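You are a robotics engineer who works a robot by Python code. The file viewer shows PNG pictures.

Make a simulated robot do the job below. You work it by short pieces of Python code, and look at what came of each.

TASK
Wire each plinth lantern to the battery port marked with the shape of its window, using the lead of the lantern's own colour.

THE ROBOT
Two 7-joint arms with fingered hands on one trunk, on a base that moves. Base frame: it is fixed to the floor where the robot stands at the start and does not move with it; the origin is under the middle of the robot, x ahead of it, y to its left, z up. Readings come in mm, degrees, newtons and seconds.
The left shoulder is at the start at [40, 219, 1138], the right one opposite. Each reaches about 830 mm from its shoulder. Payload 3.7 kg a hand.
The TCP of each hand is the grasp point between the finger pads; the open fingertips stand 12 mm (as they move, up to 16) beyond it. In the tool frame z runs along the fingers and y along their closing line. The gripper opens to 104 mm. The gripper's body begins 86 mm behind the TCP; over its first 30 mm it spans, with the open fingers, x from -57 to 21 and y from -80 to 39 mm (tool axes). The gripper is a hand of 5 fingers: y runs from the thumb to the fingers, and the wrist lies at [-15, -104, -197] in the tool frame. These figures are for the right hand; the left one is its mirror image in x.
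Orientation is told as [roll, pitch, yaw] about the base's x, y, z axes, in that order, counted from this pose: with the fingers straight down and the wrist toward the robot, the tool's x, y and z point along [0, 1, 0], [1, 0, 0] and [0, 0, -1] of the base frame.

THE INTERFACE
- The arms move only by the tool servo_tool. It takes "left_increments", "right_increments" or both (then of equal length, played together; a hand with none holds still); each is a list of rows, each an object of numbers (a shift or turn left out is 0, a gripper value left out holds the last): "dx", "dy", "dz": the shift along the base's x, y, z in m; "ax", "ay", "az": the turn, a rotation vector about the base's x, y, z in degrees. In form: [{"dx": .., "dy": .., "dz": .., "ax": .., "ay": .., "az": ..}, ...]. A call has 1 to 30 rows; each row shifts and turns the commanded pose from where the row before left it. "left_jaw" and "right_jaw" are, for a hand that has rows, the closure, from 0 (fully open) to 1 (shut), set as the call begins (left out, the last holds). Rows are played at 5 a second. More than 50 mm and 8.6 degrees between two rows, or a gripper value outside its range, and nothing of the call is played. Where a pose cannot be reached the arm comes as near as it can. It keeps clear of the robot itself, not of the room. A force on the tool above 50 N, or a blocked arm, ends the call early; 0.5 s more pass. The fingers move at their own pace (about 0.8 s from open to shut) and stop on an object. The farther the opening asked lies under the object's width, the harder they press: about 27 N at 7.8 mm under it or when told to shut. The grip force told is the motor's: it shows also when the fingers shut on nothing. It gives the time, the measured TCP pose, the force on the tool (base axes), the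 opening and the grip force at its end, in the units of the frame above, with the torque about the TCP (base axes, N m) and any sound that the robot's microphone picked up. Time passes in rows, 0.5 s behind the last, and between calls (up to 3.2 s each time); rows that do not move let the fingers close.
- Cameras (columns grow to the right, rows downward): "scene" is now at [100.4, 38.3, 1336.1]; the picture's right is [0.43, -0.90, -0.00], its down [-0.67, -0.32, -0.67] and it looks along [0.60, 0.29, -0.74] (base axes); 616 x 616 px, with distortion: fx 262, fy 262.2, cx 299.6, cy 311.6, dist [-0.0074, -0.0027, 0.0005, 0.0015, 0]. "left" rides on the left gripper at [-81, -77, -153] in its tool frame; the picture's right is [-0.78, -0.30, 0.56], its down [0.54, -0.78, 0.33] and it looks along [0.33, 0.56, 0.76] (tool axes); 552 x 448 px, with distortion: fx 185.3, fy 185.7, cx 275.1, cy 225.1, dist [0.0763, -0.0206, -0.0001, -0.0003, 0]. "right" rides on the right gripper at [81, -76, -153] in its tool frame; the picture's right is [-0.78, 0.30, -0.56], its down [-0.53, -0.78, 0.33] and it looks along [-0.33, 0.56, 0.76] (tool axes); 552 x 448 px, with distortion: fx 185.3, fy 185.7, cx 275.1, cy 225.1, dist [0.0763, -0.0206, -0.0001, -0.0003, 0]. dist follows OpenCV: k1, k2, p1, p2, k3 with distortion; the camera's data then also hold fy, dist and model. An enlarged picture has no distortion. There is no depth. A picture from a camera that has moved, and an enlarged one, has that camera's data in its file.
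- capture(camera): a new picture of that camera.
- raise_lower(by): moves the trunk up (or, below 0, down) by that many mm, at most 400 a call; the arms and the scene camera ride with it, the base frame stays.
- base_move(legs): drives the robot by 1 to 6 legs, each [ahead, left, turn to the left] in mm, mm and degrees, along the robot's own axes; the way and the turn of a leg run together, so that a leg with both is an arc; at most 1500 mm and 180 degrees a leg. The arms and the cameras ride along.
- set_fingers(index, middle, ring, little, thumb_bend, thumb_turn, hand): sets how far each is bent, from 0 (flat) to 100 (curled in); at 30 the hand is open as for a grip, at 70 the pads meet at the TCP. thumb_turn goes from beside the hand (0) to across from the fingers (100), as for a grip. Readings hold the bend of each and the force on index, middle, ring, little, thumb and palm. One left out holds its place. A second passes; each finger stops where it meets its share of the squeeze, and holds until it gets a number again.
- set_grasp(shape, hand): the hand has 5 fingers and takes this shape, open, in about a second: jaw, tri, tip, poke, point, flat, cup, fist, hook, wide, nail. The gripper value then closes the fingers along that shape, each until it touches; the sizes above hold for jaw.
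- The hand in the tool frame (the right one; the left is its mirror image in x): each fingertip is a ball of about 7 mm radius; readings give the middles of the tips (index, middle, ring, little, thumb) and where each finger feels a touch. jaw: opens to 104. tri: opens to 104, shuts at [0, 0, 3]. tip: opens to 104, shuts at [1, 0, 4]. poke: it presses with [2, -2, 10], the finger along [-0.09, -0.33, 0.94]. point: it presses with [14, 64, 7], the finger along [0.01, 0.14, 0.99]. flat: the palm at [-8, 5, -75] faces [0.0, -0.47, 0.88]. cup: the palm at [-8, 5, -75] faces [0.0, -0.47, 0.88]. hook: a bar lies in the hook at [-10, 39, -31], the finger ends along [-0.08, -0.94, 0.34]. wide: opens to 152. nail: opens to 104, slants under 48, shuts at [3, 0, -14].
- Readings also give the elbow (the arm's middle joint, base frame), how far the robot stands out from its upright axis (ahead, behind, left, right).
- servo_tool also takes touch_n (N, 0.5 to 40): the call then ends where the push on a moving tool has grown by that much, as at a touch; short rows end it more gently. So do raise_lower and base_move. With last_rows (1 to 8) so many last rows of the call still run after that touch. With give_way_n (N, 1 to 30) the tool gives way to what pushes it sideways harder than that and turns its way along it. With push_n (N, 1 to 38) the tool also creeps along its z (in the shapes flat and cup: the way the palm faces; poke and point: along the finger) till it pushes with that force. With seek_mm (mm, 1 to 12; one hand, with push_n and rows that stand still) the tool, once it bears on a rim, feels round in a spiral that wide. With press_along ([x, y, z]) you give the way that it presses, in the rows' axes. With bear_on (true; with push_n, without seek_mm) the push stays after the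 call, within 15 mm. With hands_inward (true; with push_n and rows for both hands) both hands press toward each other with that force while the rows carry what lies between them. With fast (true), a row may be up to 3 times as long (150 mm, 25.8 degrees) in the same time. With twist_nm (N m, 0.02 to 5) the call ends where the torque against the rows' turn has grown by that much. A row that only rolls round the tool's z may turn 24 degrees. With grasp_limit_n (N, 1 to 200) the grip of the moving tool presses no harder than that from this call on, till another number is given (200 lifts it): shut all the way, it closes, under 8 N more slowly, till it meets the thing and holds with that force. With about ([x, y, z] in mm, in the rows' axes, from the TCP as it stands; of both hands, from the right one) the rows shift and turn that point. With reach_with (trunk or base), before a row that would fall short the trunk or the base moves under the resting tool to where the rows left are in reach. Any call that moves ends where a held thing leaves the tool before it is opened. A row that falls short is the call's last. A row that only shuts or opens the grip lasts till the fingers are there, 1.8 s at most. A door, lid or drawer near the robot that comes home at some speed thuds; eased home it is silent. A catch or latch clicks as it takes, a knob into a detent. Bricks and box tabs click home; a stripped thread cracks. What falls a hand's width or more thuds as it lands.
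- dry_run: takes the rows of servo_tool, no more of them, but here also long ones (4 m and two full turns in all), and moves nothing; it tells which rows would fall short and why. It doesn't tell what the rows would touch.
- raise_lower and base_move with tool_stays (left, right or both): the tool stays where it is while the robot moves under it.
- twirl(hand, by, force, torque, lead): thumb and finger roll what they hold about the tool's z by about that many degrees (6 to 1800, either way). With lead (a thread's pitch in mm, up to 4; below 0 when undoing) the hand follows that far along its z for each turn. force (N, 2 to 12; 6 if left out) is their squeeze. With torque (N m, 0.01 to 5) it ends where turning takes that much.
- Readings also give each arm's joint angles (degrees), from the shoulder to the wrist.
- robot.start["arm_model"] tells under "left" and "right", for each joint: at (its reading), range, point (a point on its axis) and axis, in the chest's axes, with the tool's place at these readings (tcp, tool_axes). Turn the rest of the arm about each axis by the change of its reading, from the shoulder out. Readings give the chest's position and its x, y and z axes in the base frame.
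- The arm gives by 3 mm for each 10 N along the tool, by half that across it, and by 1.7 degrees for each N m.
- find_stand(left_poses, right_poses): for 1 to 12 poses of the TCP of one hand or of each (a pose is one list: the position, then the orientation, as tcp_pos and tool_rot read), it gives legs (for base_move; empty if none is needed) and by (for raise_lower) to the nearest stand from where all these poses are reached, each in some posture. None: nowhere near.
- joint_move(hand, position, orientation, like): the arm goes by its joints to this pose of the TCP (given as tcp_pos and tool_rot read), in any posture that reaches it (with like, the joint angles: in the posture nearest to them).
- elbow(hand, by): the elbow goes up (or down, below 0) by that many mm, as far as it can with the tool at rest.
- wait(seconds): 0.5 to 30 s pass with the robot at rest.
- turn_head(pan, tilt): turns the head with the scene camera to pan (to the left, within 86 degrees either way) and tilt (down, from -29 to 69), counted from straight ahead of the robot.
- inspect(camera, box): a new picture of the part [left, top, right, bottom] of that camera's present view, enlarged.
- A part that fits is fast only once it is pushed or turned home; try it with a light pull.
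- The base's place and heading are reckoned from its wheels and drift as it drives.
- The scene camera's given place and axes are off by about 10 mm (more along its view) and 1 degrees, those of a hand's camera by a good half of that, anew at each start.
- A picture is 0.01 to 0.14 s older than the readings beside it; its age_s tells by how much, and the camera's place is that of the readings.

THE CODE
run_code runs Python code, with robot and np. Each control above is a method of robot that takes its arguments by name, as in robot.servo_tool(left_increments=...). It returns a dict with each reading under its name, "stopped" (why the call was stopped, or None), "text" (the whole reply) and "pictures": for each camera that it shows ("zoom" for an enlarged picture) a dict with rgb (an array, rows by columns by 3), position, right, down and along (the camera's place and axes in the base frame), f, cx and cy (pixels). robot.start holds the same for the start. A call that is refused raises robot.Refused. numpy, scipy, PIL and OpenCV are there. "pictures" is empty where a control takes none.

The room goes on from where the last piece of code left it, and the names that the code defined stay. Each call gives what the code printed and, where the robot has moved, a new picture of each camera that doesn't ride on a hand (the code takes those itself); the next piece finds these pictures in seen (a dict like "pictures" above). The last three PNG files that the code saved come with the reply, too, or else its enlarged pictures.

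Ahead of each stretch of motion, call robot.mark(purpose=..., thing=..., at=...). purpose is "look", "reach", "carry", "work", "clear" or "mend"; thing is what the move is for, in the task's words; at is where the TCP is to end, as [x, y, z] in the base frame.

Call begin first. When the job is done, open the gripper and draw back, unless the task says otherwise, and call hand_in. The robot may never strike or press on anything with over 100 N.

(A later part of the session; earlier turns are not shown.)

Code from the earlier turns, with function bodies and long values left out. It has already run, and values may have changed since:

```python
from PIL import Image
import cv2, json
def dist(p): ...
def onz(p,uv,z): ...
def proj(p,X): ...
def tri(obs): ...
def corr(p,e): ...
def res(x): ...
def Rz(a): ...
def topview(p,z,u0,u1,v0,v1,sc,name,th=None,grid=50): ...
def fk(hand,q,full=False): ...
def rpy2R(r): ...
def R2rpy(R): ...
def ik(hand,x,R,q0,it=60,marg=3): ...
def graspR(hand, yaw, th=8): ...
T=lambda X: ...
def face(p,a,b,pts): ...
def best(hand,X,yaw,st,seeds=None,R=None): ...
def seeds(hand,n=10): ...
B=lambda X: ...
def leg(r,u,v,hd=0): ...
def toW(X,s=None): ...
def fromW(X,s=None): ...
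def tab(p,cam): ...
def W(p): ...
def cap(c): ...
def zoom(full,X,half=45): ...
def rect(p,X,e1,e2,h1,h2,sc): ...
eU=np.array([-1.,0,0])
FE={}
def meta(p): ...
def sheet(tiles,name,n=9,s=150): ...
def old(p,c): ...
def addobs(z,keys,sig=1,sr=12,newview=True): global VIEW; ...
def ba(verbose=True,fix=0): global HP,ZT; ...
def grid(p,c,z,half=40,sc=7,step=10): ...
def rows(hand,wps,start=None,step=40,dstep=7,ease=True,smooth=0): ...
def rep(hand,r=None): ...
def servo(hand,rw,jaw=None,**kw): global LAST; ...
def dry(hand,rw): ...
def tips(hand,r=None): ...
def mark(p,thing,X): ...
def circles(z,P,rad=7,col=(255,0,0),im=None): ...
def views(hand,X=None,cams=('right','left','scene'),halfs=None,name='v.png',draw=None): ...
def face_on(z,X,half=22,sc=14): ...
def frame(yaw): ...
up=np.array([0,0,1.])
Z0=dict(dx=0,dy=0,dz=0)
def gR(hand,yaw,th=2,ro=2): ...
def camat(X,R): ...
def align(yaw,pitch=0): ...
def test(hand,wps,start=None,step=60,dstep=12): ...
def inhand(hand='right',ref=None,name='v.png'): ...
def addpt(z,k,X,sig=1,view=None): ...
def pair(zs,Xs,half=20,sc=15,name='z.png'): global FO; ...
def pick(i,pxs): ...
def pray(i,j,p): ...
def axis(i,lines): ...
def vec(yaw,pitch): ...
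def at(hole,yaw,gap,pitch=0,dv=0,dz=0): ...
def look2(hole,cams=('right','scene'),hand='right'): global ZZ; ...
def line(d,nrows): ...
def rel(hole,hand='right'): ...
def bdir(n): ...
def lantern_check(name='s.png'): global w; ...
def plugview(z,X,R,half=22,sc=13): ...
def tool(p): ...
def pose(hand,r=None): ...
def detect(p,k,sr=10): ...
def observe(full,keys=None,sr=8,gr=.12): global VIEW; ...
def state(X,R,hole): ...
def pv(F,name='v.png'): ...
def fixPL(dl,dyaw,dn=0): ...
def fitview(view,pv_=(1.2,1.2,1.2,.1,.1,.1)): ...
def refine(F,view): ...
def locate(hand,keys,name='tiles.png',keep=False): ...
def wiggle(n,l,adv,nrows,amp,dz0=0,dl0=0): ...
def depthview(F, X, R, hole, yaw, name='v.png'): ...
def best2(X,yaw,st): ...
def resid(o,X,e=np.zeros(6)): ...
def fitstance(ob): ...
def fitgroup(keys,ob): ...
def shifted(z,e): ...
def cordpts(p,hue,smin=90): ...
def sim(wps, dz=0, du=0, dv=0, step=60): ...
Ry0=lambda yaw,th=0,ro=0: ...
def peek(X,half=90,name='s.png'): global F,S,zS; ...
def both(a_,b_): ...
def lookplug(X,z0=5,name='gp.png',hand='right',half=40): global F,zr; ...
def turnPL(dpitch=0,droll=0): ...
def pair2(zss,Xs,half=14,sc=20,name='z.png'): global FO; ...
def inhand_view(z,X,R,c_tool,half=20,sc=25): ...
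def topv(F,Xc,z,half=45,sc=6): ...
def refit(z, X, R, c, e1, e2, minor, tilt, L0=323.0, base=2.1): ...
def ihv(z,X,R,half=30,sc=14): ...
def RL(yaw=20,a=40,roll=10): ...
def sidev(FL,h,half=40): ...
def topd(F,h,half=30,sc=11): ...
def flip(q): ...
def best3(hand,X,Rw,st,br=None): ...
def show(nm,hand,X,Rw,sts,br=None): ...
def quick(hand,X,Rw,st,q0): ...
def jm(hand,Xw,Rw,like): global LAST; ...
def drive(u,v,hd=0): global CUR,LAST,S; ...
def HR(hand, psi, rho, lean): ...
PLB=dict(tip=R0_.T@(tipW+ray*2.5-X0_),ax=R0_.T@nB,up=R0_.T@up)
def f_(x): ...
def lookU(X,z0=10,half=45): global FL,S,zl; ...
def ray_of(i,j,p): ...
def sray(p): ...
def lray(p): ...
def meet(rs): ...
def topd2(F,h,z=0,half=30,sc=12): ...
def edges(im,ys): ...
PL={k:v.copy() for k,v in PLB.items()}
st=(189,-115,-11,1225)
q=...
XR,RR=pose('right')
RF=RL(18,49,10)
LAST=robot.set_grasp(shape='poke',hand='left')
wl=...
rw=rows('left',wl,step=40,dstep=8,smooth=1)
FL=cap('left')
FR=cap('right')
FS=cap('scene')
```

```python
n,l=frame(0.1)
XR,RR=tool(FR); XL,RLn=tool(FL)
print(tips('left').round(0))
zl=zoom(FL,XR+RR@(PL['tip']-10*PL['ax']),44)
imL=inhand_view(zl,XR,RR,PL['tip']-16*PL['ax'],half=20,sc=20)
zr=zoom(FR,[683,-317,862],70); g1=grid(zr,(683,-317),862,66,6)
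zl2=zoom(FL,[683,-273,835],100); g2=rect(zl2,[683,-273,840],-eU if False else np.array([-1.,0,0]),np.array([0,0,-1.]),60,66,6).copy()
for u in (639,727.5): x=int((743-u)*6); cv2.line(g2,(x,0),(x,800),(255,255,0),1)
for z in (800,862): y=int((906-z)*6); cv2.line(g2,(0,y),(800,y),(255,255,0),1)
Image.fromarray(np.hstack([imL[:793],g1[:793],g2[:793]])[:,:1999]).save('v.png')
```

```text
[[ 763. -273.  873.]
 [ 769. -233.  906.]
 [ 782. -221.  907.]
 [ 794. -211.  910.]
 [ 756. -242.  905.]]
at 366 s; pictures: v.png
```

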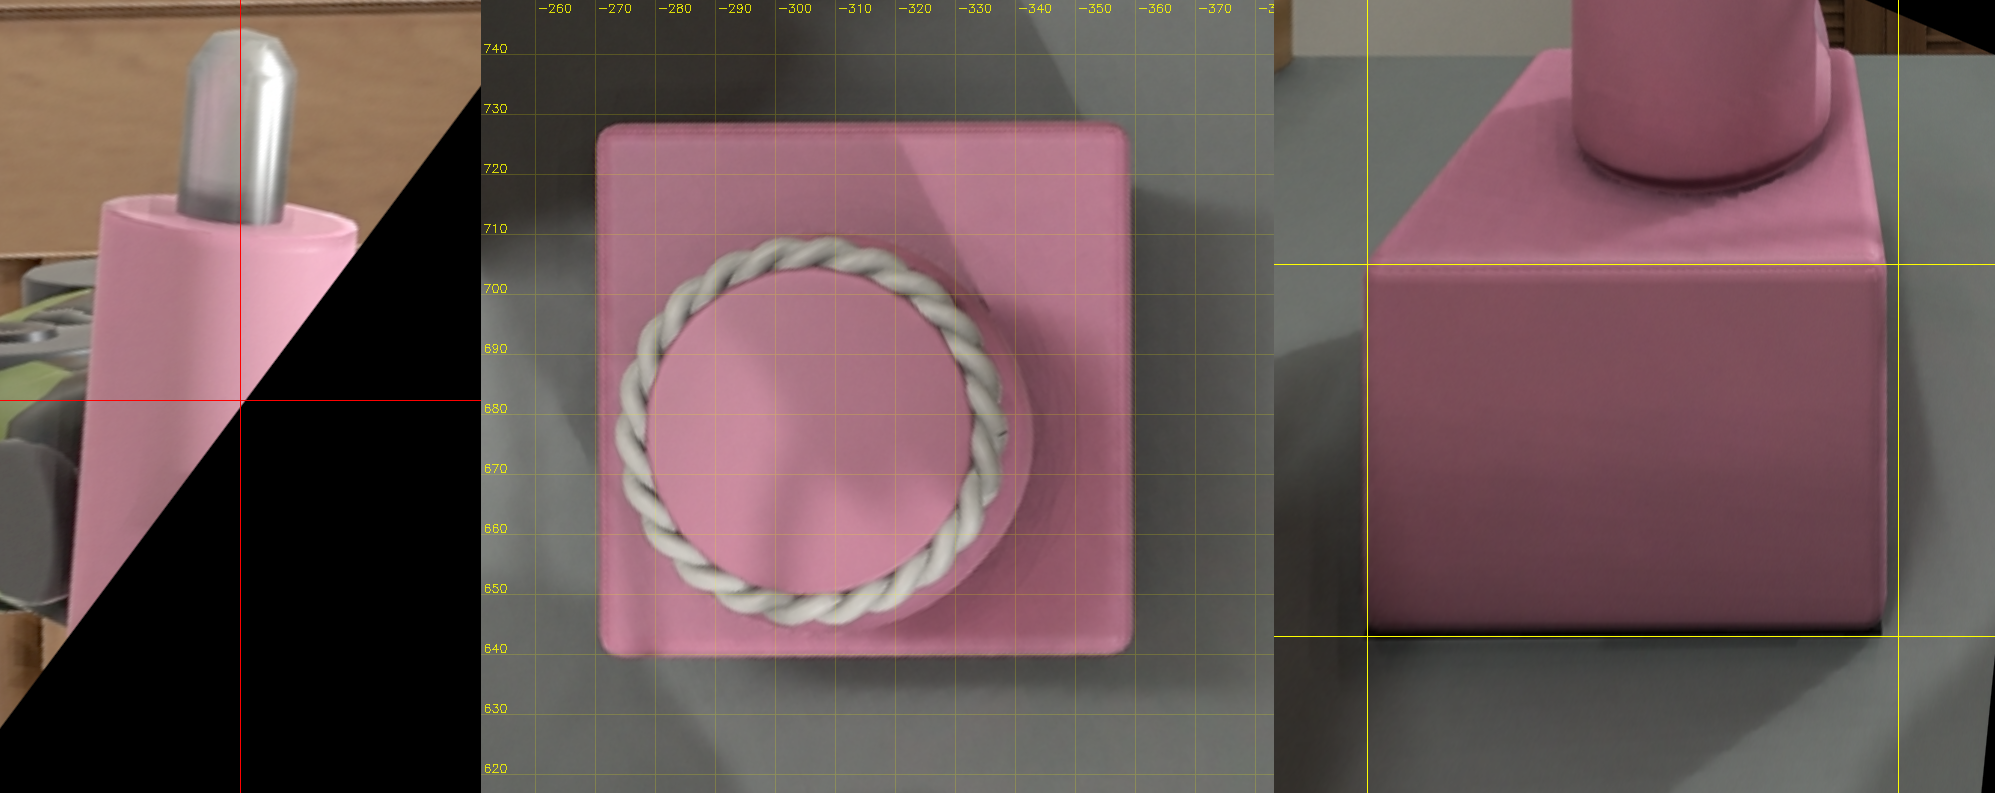

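```python
c=PL['tip']-16*PL['ax']
ZR2=zoom(FR,XR+RR@c,44); zs=zoom(FS,XR+RR@c,44)
Image.fromarray(np.hstack([inhand_view(ZR2,XR,RR,c),inhand_view(zs,XR,RR,c),inhand_view(zl,XR,RR,c)])).save('v.png')
print(W(FL)['position'],W(FS)['position'],XR+RR@c,RR@PL['ax'])
print({k:v for k,v in zl.items() if k!='rgb'})
```

```text
[ 654.08 -144.48  950.45] [ 286.25 -163.32 1430.01] [ 611.57 -372.69 1000.68] [ 1.   -0.03  0.  ]
{'position': array([ 652.43, -164.31,  954.5 ]), 'right': array([-0.79, -0.39, -0.47]), 'down': array([ 0.26,  0.47, -0.84]), 'along': array([ 0.55, -0.79, -0.27]), 'f': 1018.8, 'cx': -405.5, 'cy': 1156.3, 'age_s': 0.029, 'cam': 'left', 'st': 5}
at 366 s; pictures: v.png
```

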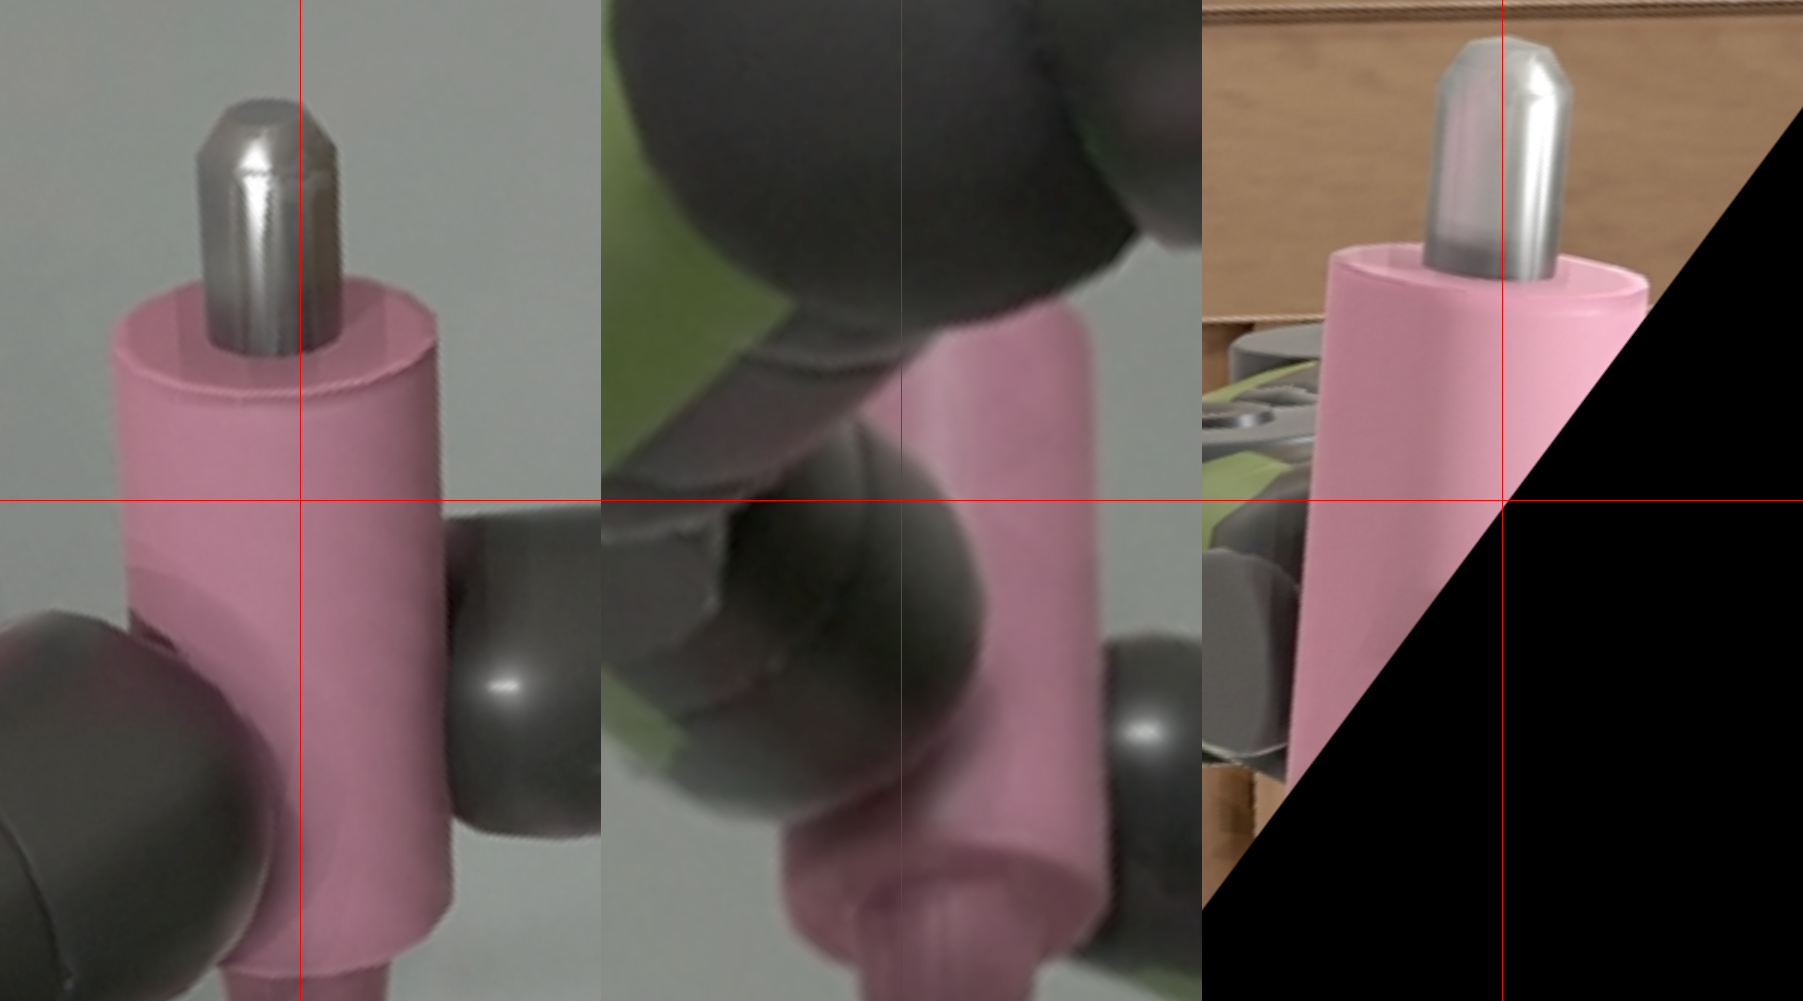

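```python
a2=refit(ZR2,XR,RR,c,(112,340),(438,330),61,-2.0); print(a2, RR@a2[1], XR+RR@a2[0])
zr=zoom(FR,[760,-240,890],70); g1=grid(zr,(760,-240),890,66,6)
zs=zoom(FS,[760,-240,890],44); g2=grid(zs,(760,-240),890,66,6)
Image.fromarray(np.hstack([g1,g2])).save('v.png')
```

```text
(array([18.7 , -2.02, -8.16]), array([ 1.  , -0.07,  0.02])) [1.   0.02 0.07] [ 617.99 -372.1   998.91]
at 366 s; pictures: v.png
```

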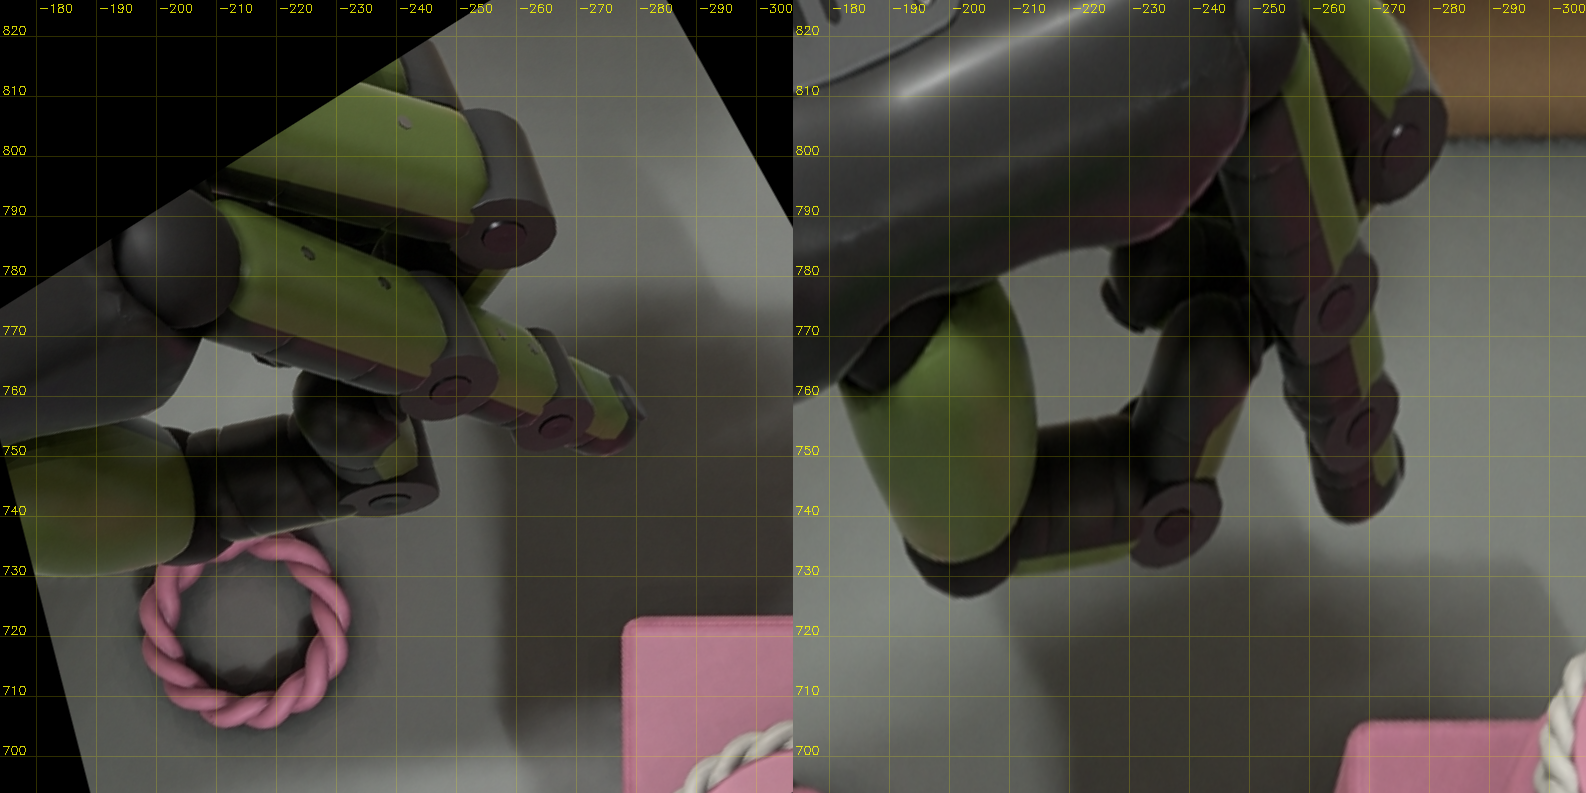

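```python
ax=a2[1]/np.linalg.norm(a2[1]); PL['ax']=ax; PL['tip']=a2[0]+ax*10+np.array([0,0,-.5]); PL['up']=np.array([0.0,-.14,-.99])
hP1=np.array([639.7,-315.5,832.4])
Xh,Rh=at(hP1,-1,12); print(Xh,Rh.round(2))
XR,RR=pose('right')
rr=rows('right',[(np.array([Xh[0],-335,915]),Rh),(Xh+up*25,Rh),(Xh,Rh)],step=25,smooth=1)
rl=rows('left',[(np.array([754,-289,848.]),RF),(np.array([748,-290,843.]),RF)],step=8)
rl=rl+[Z0]*(len(rr)-len(rl))
print(len(rr),len(rl),robot.dry_run(left_increments=rl,right_increments=rr)['text'].split('\n')[0])
```

```text
[ 599.11 -314.22  823.32] [[ 1.   -0.09  0.02]
 [-0.09 -0.99  0.14]
 [ 0.01 -0.14 -0.99]]
9 9 every row is in reach
at 366 s; pictures: scene
```

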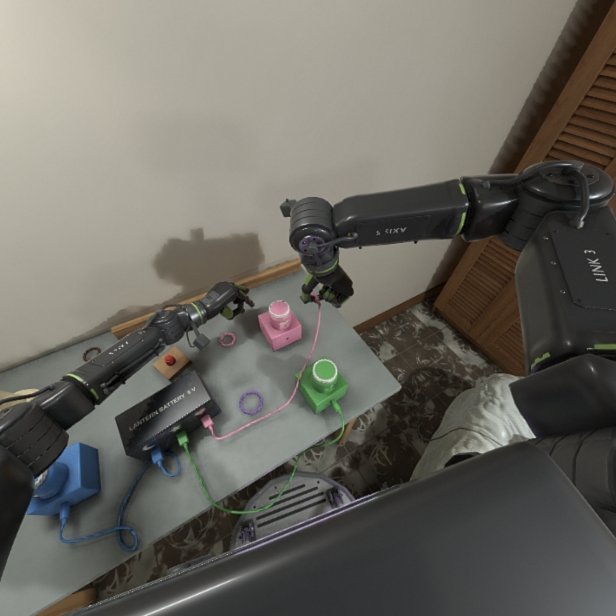

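```python
mark('carry','pink lead, lantern end',Xh)
rr=rows('right',[(np.array([Xh[0],-332,925]),Rh),(Xh+up*42,Rh)],step=22,smooth=1)
rl=rows('left',[(np.array([754,-288,849.]),RF),(np.array([749,-289,844.]),RF)],step=8)
k=max(len(rr),len(rl)); rl=rl+[Z0]*(k-len(rl)); rr=rr+[Z0]*(k-len(rr))
LAST=robot.servo_tool(left_increments=rl,right_increments=rr); rep('left'); rep('right')
FL=cap('left'); FR=cap('right'); FS=cap('scene')
Image.fromarray(np.hstack([cv2.resize(FL['rgb'],(986,800)),cv2.resize(FR['rgb'],(986,800))])).save('v.png')
zs=zoom(FS,[560,-270,830],70); Image.fromarray(cv2.resize(zs['rgb'],(900,900))).save('z.png')
```

```text
t 368.3 stop None | left X [ 750.04 -287.75  844.92] yaw -162.0 lean 10.1 roll 40.0 F [-0.6   0.41  0.5 ] open 0.1 grip 0.0
   q [50.4, 16.9, -75.6, 54.2, -16.7, 24.9, 77.8] elbow [ 525.   92. 1036.] ff [0.1, 0.1, 0.1, 0.0, 0.0, 0.0]
    ["left joints allow a turn about the tool's z of: [30.0, -180.0]", "right joints allow a turn about the tool's z of: [210.0, -150.0]", 'right_touch: [[5.4, 4.0, -13.0], -, -, -, [3.8, -8.0, -13.9]]']
t 368.3 stop None | right X [ 599.54 -316.53  866.39] yaw -4.9 lean 0.8 roll -8.1 F [0.45 0.69 0.1 ] open 5.7 grip 12.0
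   q [84.9, 18.7, -112.0, 96.0, -106.5, 94.8, -15.1] elbow [ 461. -503. 1195.] ff [10.3, 0.1, 0.0, 0.0, 10.2, 0.1]
    ["left joints allow a turn about the tool's z of: [30.0, -180.0]", "right joints allow a turn about the tool's z of: [210.0, -150.0]", 'right_touch: [[5.4, 4.0, -13.0], -, -, -, [3.8, -8.0, -13.9]]']
at 368 s; pictures: scene, v.png, z.png
```

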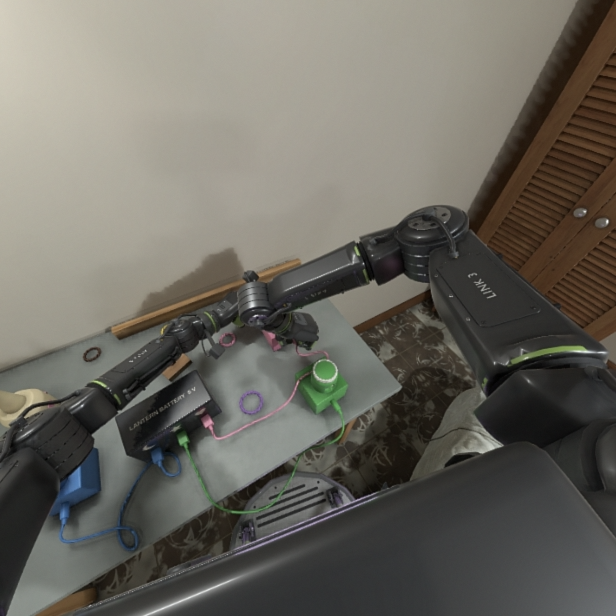

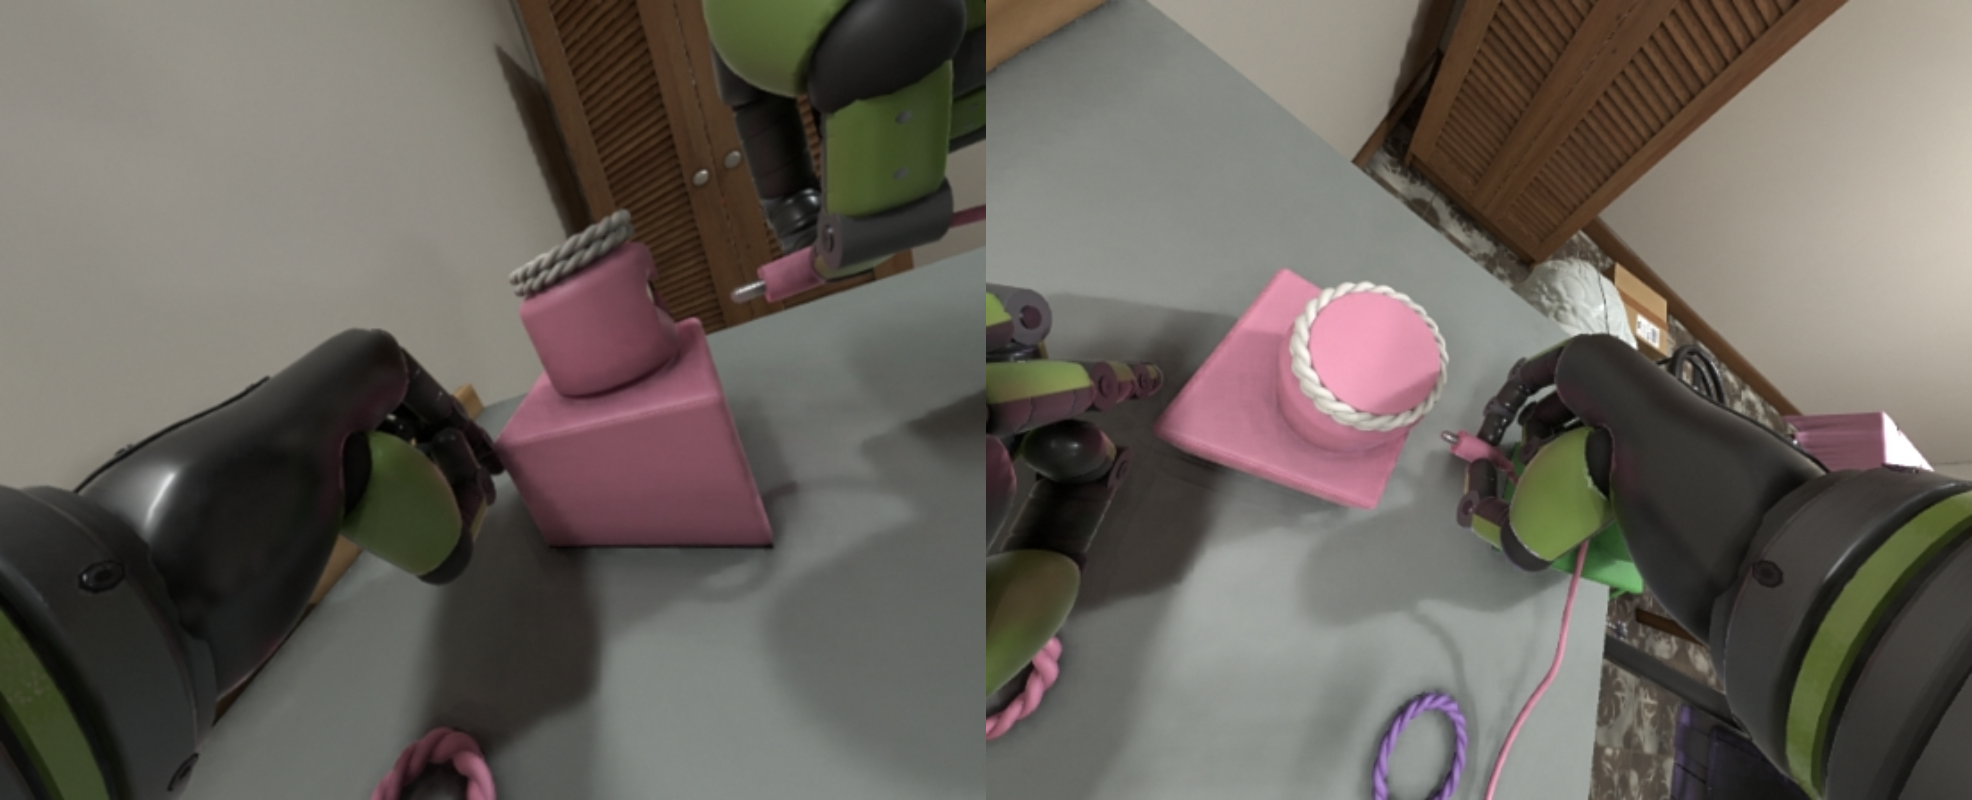

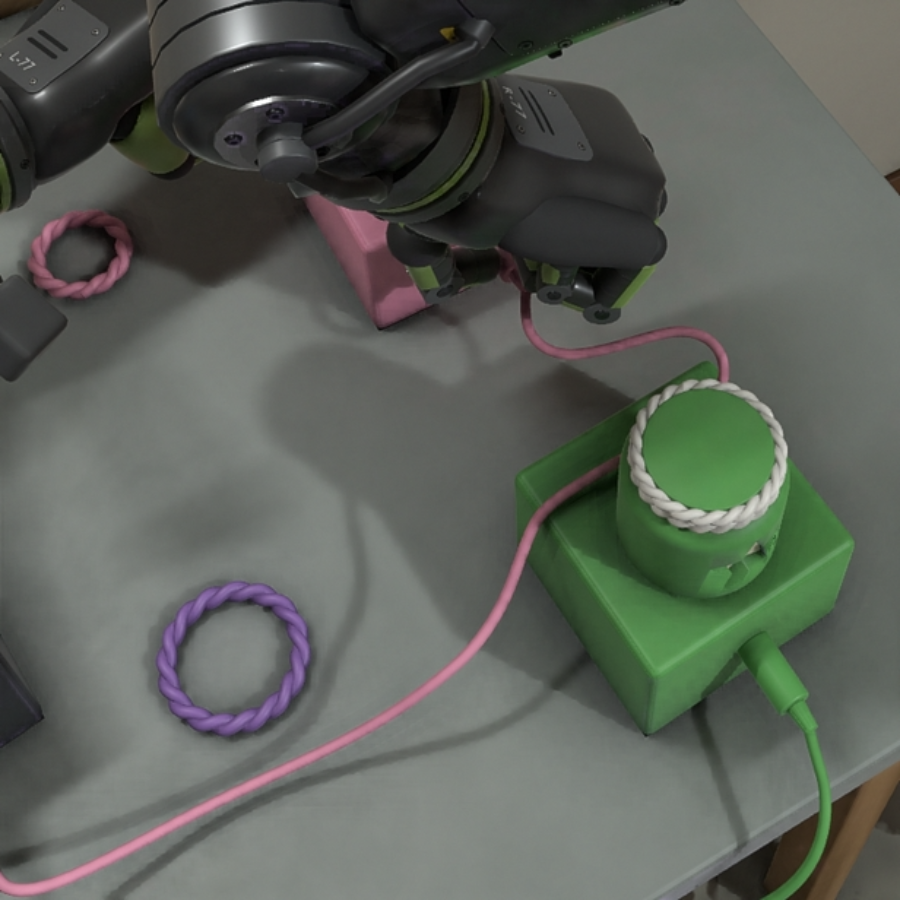

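```python
XR,RR=tool(FR); c=PL['tip']-16*PL['ax']
ZR3=zoom(FR,XR+RR@c,44); zl=zoom(FL,XR+RR@c,44)
zr=zoom(FR,[675,-315,862],100); g1=grid(zr,(675,-315),862,62.4,8)
Image.fromarray(np.hstack([inhand_view(ZR3,XR,RR,c,half=20,sc=25)[:999,100:500],inhand_view(zl,XR,RR,c)[:999],g1[:999]])).save('v.png')
state(XR,RR,hP1); print(W(FL)['position'],W(FR)['position'])
zl2=zoom(FL,[640,-310,840],60); 
im=rect(zl2,[640,-315.5,845],np.array([-1.,0,0]),np.array([0,0,-1.]),50,50,10).copy()
for u in range(600,690,10): x=int((690-u)*10); cv2.line(im,(x,0),(x,1000),(255,255,0),1); cv2.putText(im,str(u),(x+2,14),0,.5,(255,255,0),1)
for z in range(800,900,10): y=int((895-z)*10); cv2.line(im,(0,y),(1000,y),(255,255,0),1); cv2.putText(im,str(z),(2,y-2),0,.5,(255,255,0),1)
Image.fromarray(im).save('z.png')
```

```text
tip-hole [-11.58  -1.96  43.12] yaw -0.7 pitch 0.1 roll -0.0
[ 639.16 -162.9   919.95] [ 684.75 -264.12 1030.22]
at 368 s; pictures: v.png, z.png
```

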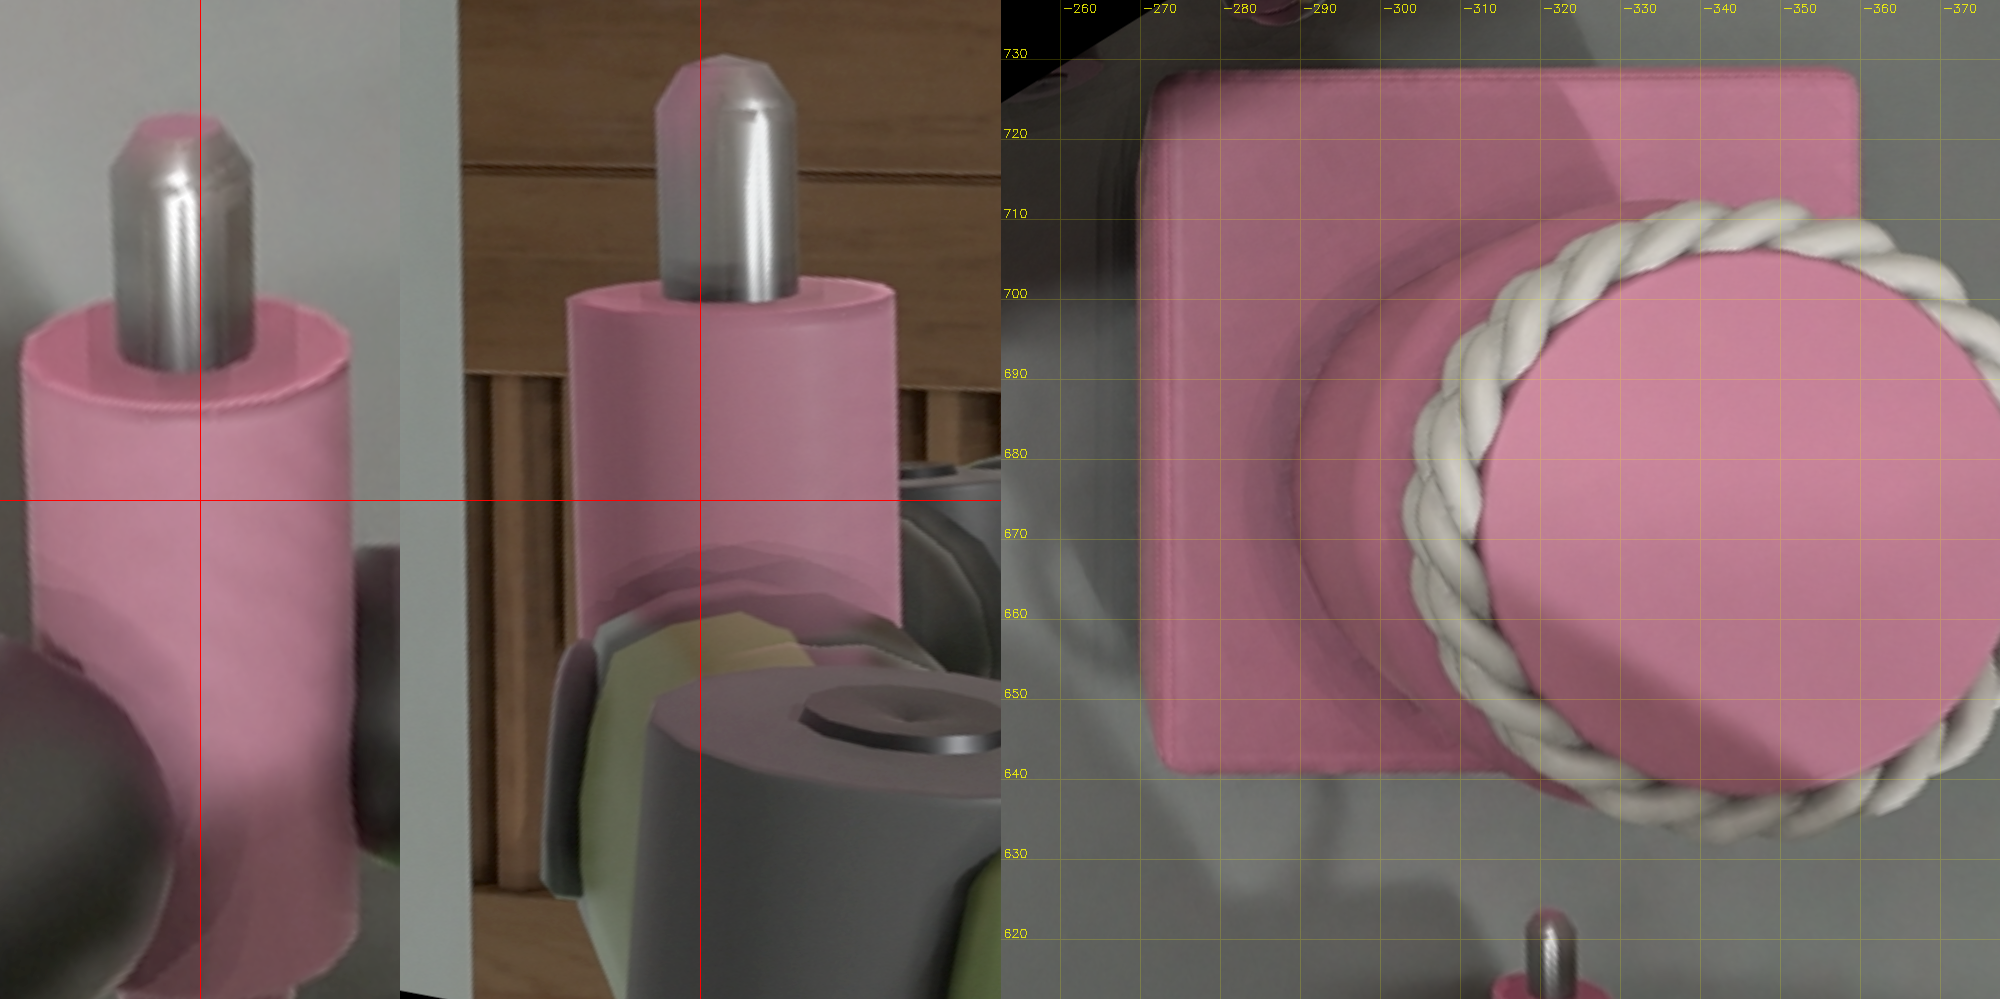

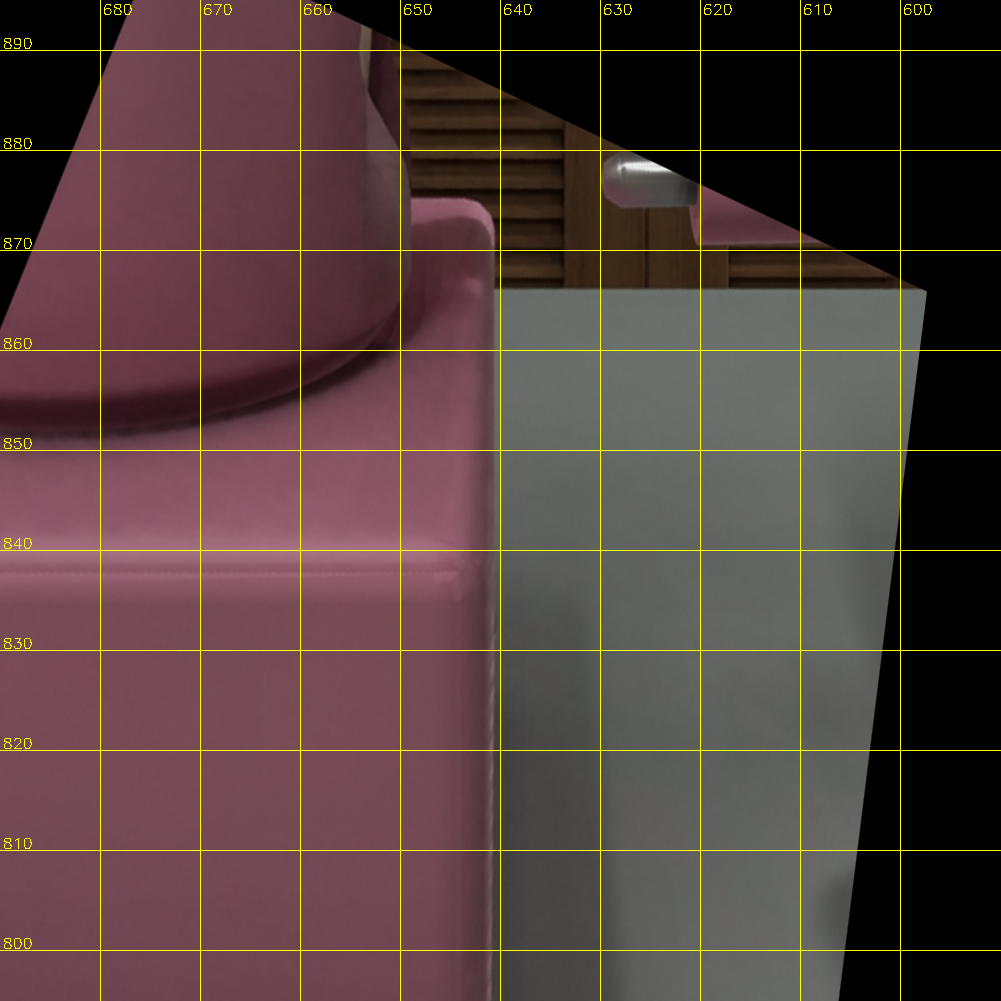

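```python
zr=zoom(FR,[740,-270,850],70); g1=grid(zr,(735,-270),853,45,9)
zl=zoom(FL,[735,-265,850],70)
Image.fromarray(np.hstack([g1,cv2.resize(zl['rgb'],(811,811))])).save('v.png'); print(tips('left').round(0))
```

```text
[[ 748. -291.  843.]
 [ 754. -251.  876.]
 [ 768. -239.  877.]
 [ 779. -230.  880.]
 [ 741. -260.  874.]]
at 368 s; pictures: v.png
```

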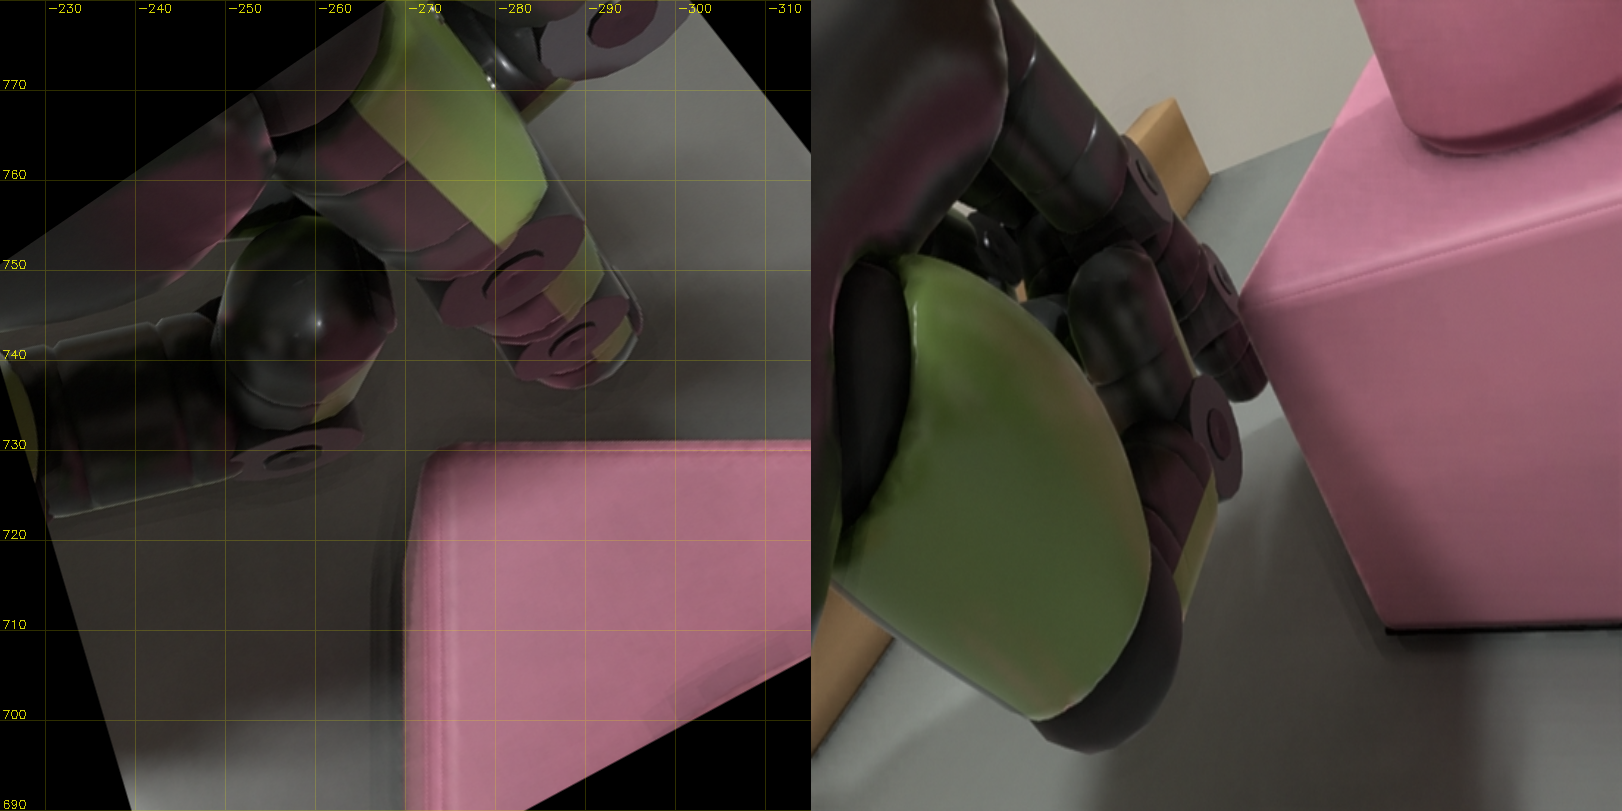

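```python
hP1=np.array([640.0,-315.3,831.8])
Xh,Rh=at(hP1,0.2,6,pitch=1)
RF=RL(21,49,10)
rr=rows('right',[(Xh+up*10-n*2,Rh),(Xh,Rh)],step=15,smooth=1)
rl=rows('left',[(np.array([743,-288.5,843.]),RF)],step=3)
k=max(len(rr),len(rl)); rl=rl+[Z0]*(k-len(rl)); rr=rr+[Z0]*(k-len(rr))
LAST=robot.servo_tool(left_increments=rl,right_increments=rr); rep('left'); rep('right')
mark('work','pink lantern (steady it from behind)',[738,-288.5,843])
servo('left',line([-8,0,0],8),touch_n=1.6)
FL=cap('left'); FR=cap('right'); FS=cap('scene'); XR,RR=tool(FR); state(XR,RR,hP1)
Image.fromarray(np.hstack([sidev(FL,hP1),topd2(FR,hP1)[:601].repeat(1,0)[:617] if False else cv2.resize(topd2(FR,hP1),(740,617))])).save('v.png')
zs=zoom(FS,[560,-290,830],70); Image.fromarray(np.hstack([cv2.resize(zs['rgb'],(800,800)),cv2.resize(FR['rgb'],(986,800))])).save('z.png')
```

```text
t 369.6 stop None | left X [ 743.77 -287.94  843.51] yaw -158.7 lean 9.9 roll 40.1 F [-0.   -0.32  0.8 ] open 0.1 grip 0.0
   q [47.8, 18.5, -74.0, 59.9, -16.6, 18.6, 76.4] elbow [ 518.  104. 1027.] ff [0.0, 0.0, 0.1, 0.0, 0.1, 0.0]
    ["left joints allow a turn about the tool's z of: [50.0, -80.0]", "right joints allow a turn about the tool's z of: [210.0, -170.0]", 'right_touch: [[4.2, 3.8, -12.5], -, -, -, [5.2, -8.3, -14.1]]']
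t 369.6 stop None | right X [ 604.33 -314.11  821.6 ] yaw -4.2 lean 1.5 roll -8.1 F [-0.51  0.07  0.3 ] open 5.8 grip 11.7
   q [80.2, 16.4, -114.5, 90.4, -110.9, 90.5, -15.8] elbow [ 463. -491. 1168.] ff [10.6, 0.0, 0.0, 0.1, 10.3, 0.0]
    ["left joints allow a turn about the tool's z of: [50.0, -80.0]", "right joints allow a turn about the tool's z of: [210.0, -170.0]", 'right_touch: [[4.2, 3.8, -12.5], -, -, -, [5.2, -8.3, -14.1]]']
t 371.2 stop stopped in row 6 (left hand): the force on the tool changed by as much as was asked; the commanded pose now lies on the row's line, as far along as the tool got | left X [ 739.62 -288.9   843.2 ] yaw -158.8 lean 10.0 roll 40.0 F [ 3.06 -1.25  1.5 ] open 0.1 grip 0.1
   q [47.6, 19.0, -74.2, 61.0, -16.6, 18.0, 76.5] elbow [ 521.  106. 1026.] ff [2.4, 0.1, 0.0, 0.1, 0.0, 0.0]
    ["left joints allow a turn about the tool's z of: [50.0, -80.0]", "stopped in row 6 (left hand): the force on the tool changed by as much as was asked; the commanded pose now lies on the row's line, as far along as the tool got", 'left_touch: [[-10.4, 5.7, -19.6], -, -, -, -]', 'right_touch: [[5.5, 4.2, -13.6], -, -, -, [4.7, -8.1, -14.0]]']
   tip-hole [-7.08  0.59 -0.4 ] yaw -0.1 pitch 0.9 roll -0.0
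at 371 s; pictures: scene, v.png, z.png
```

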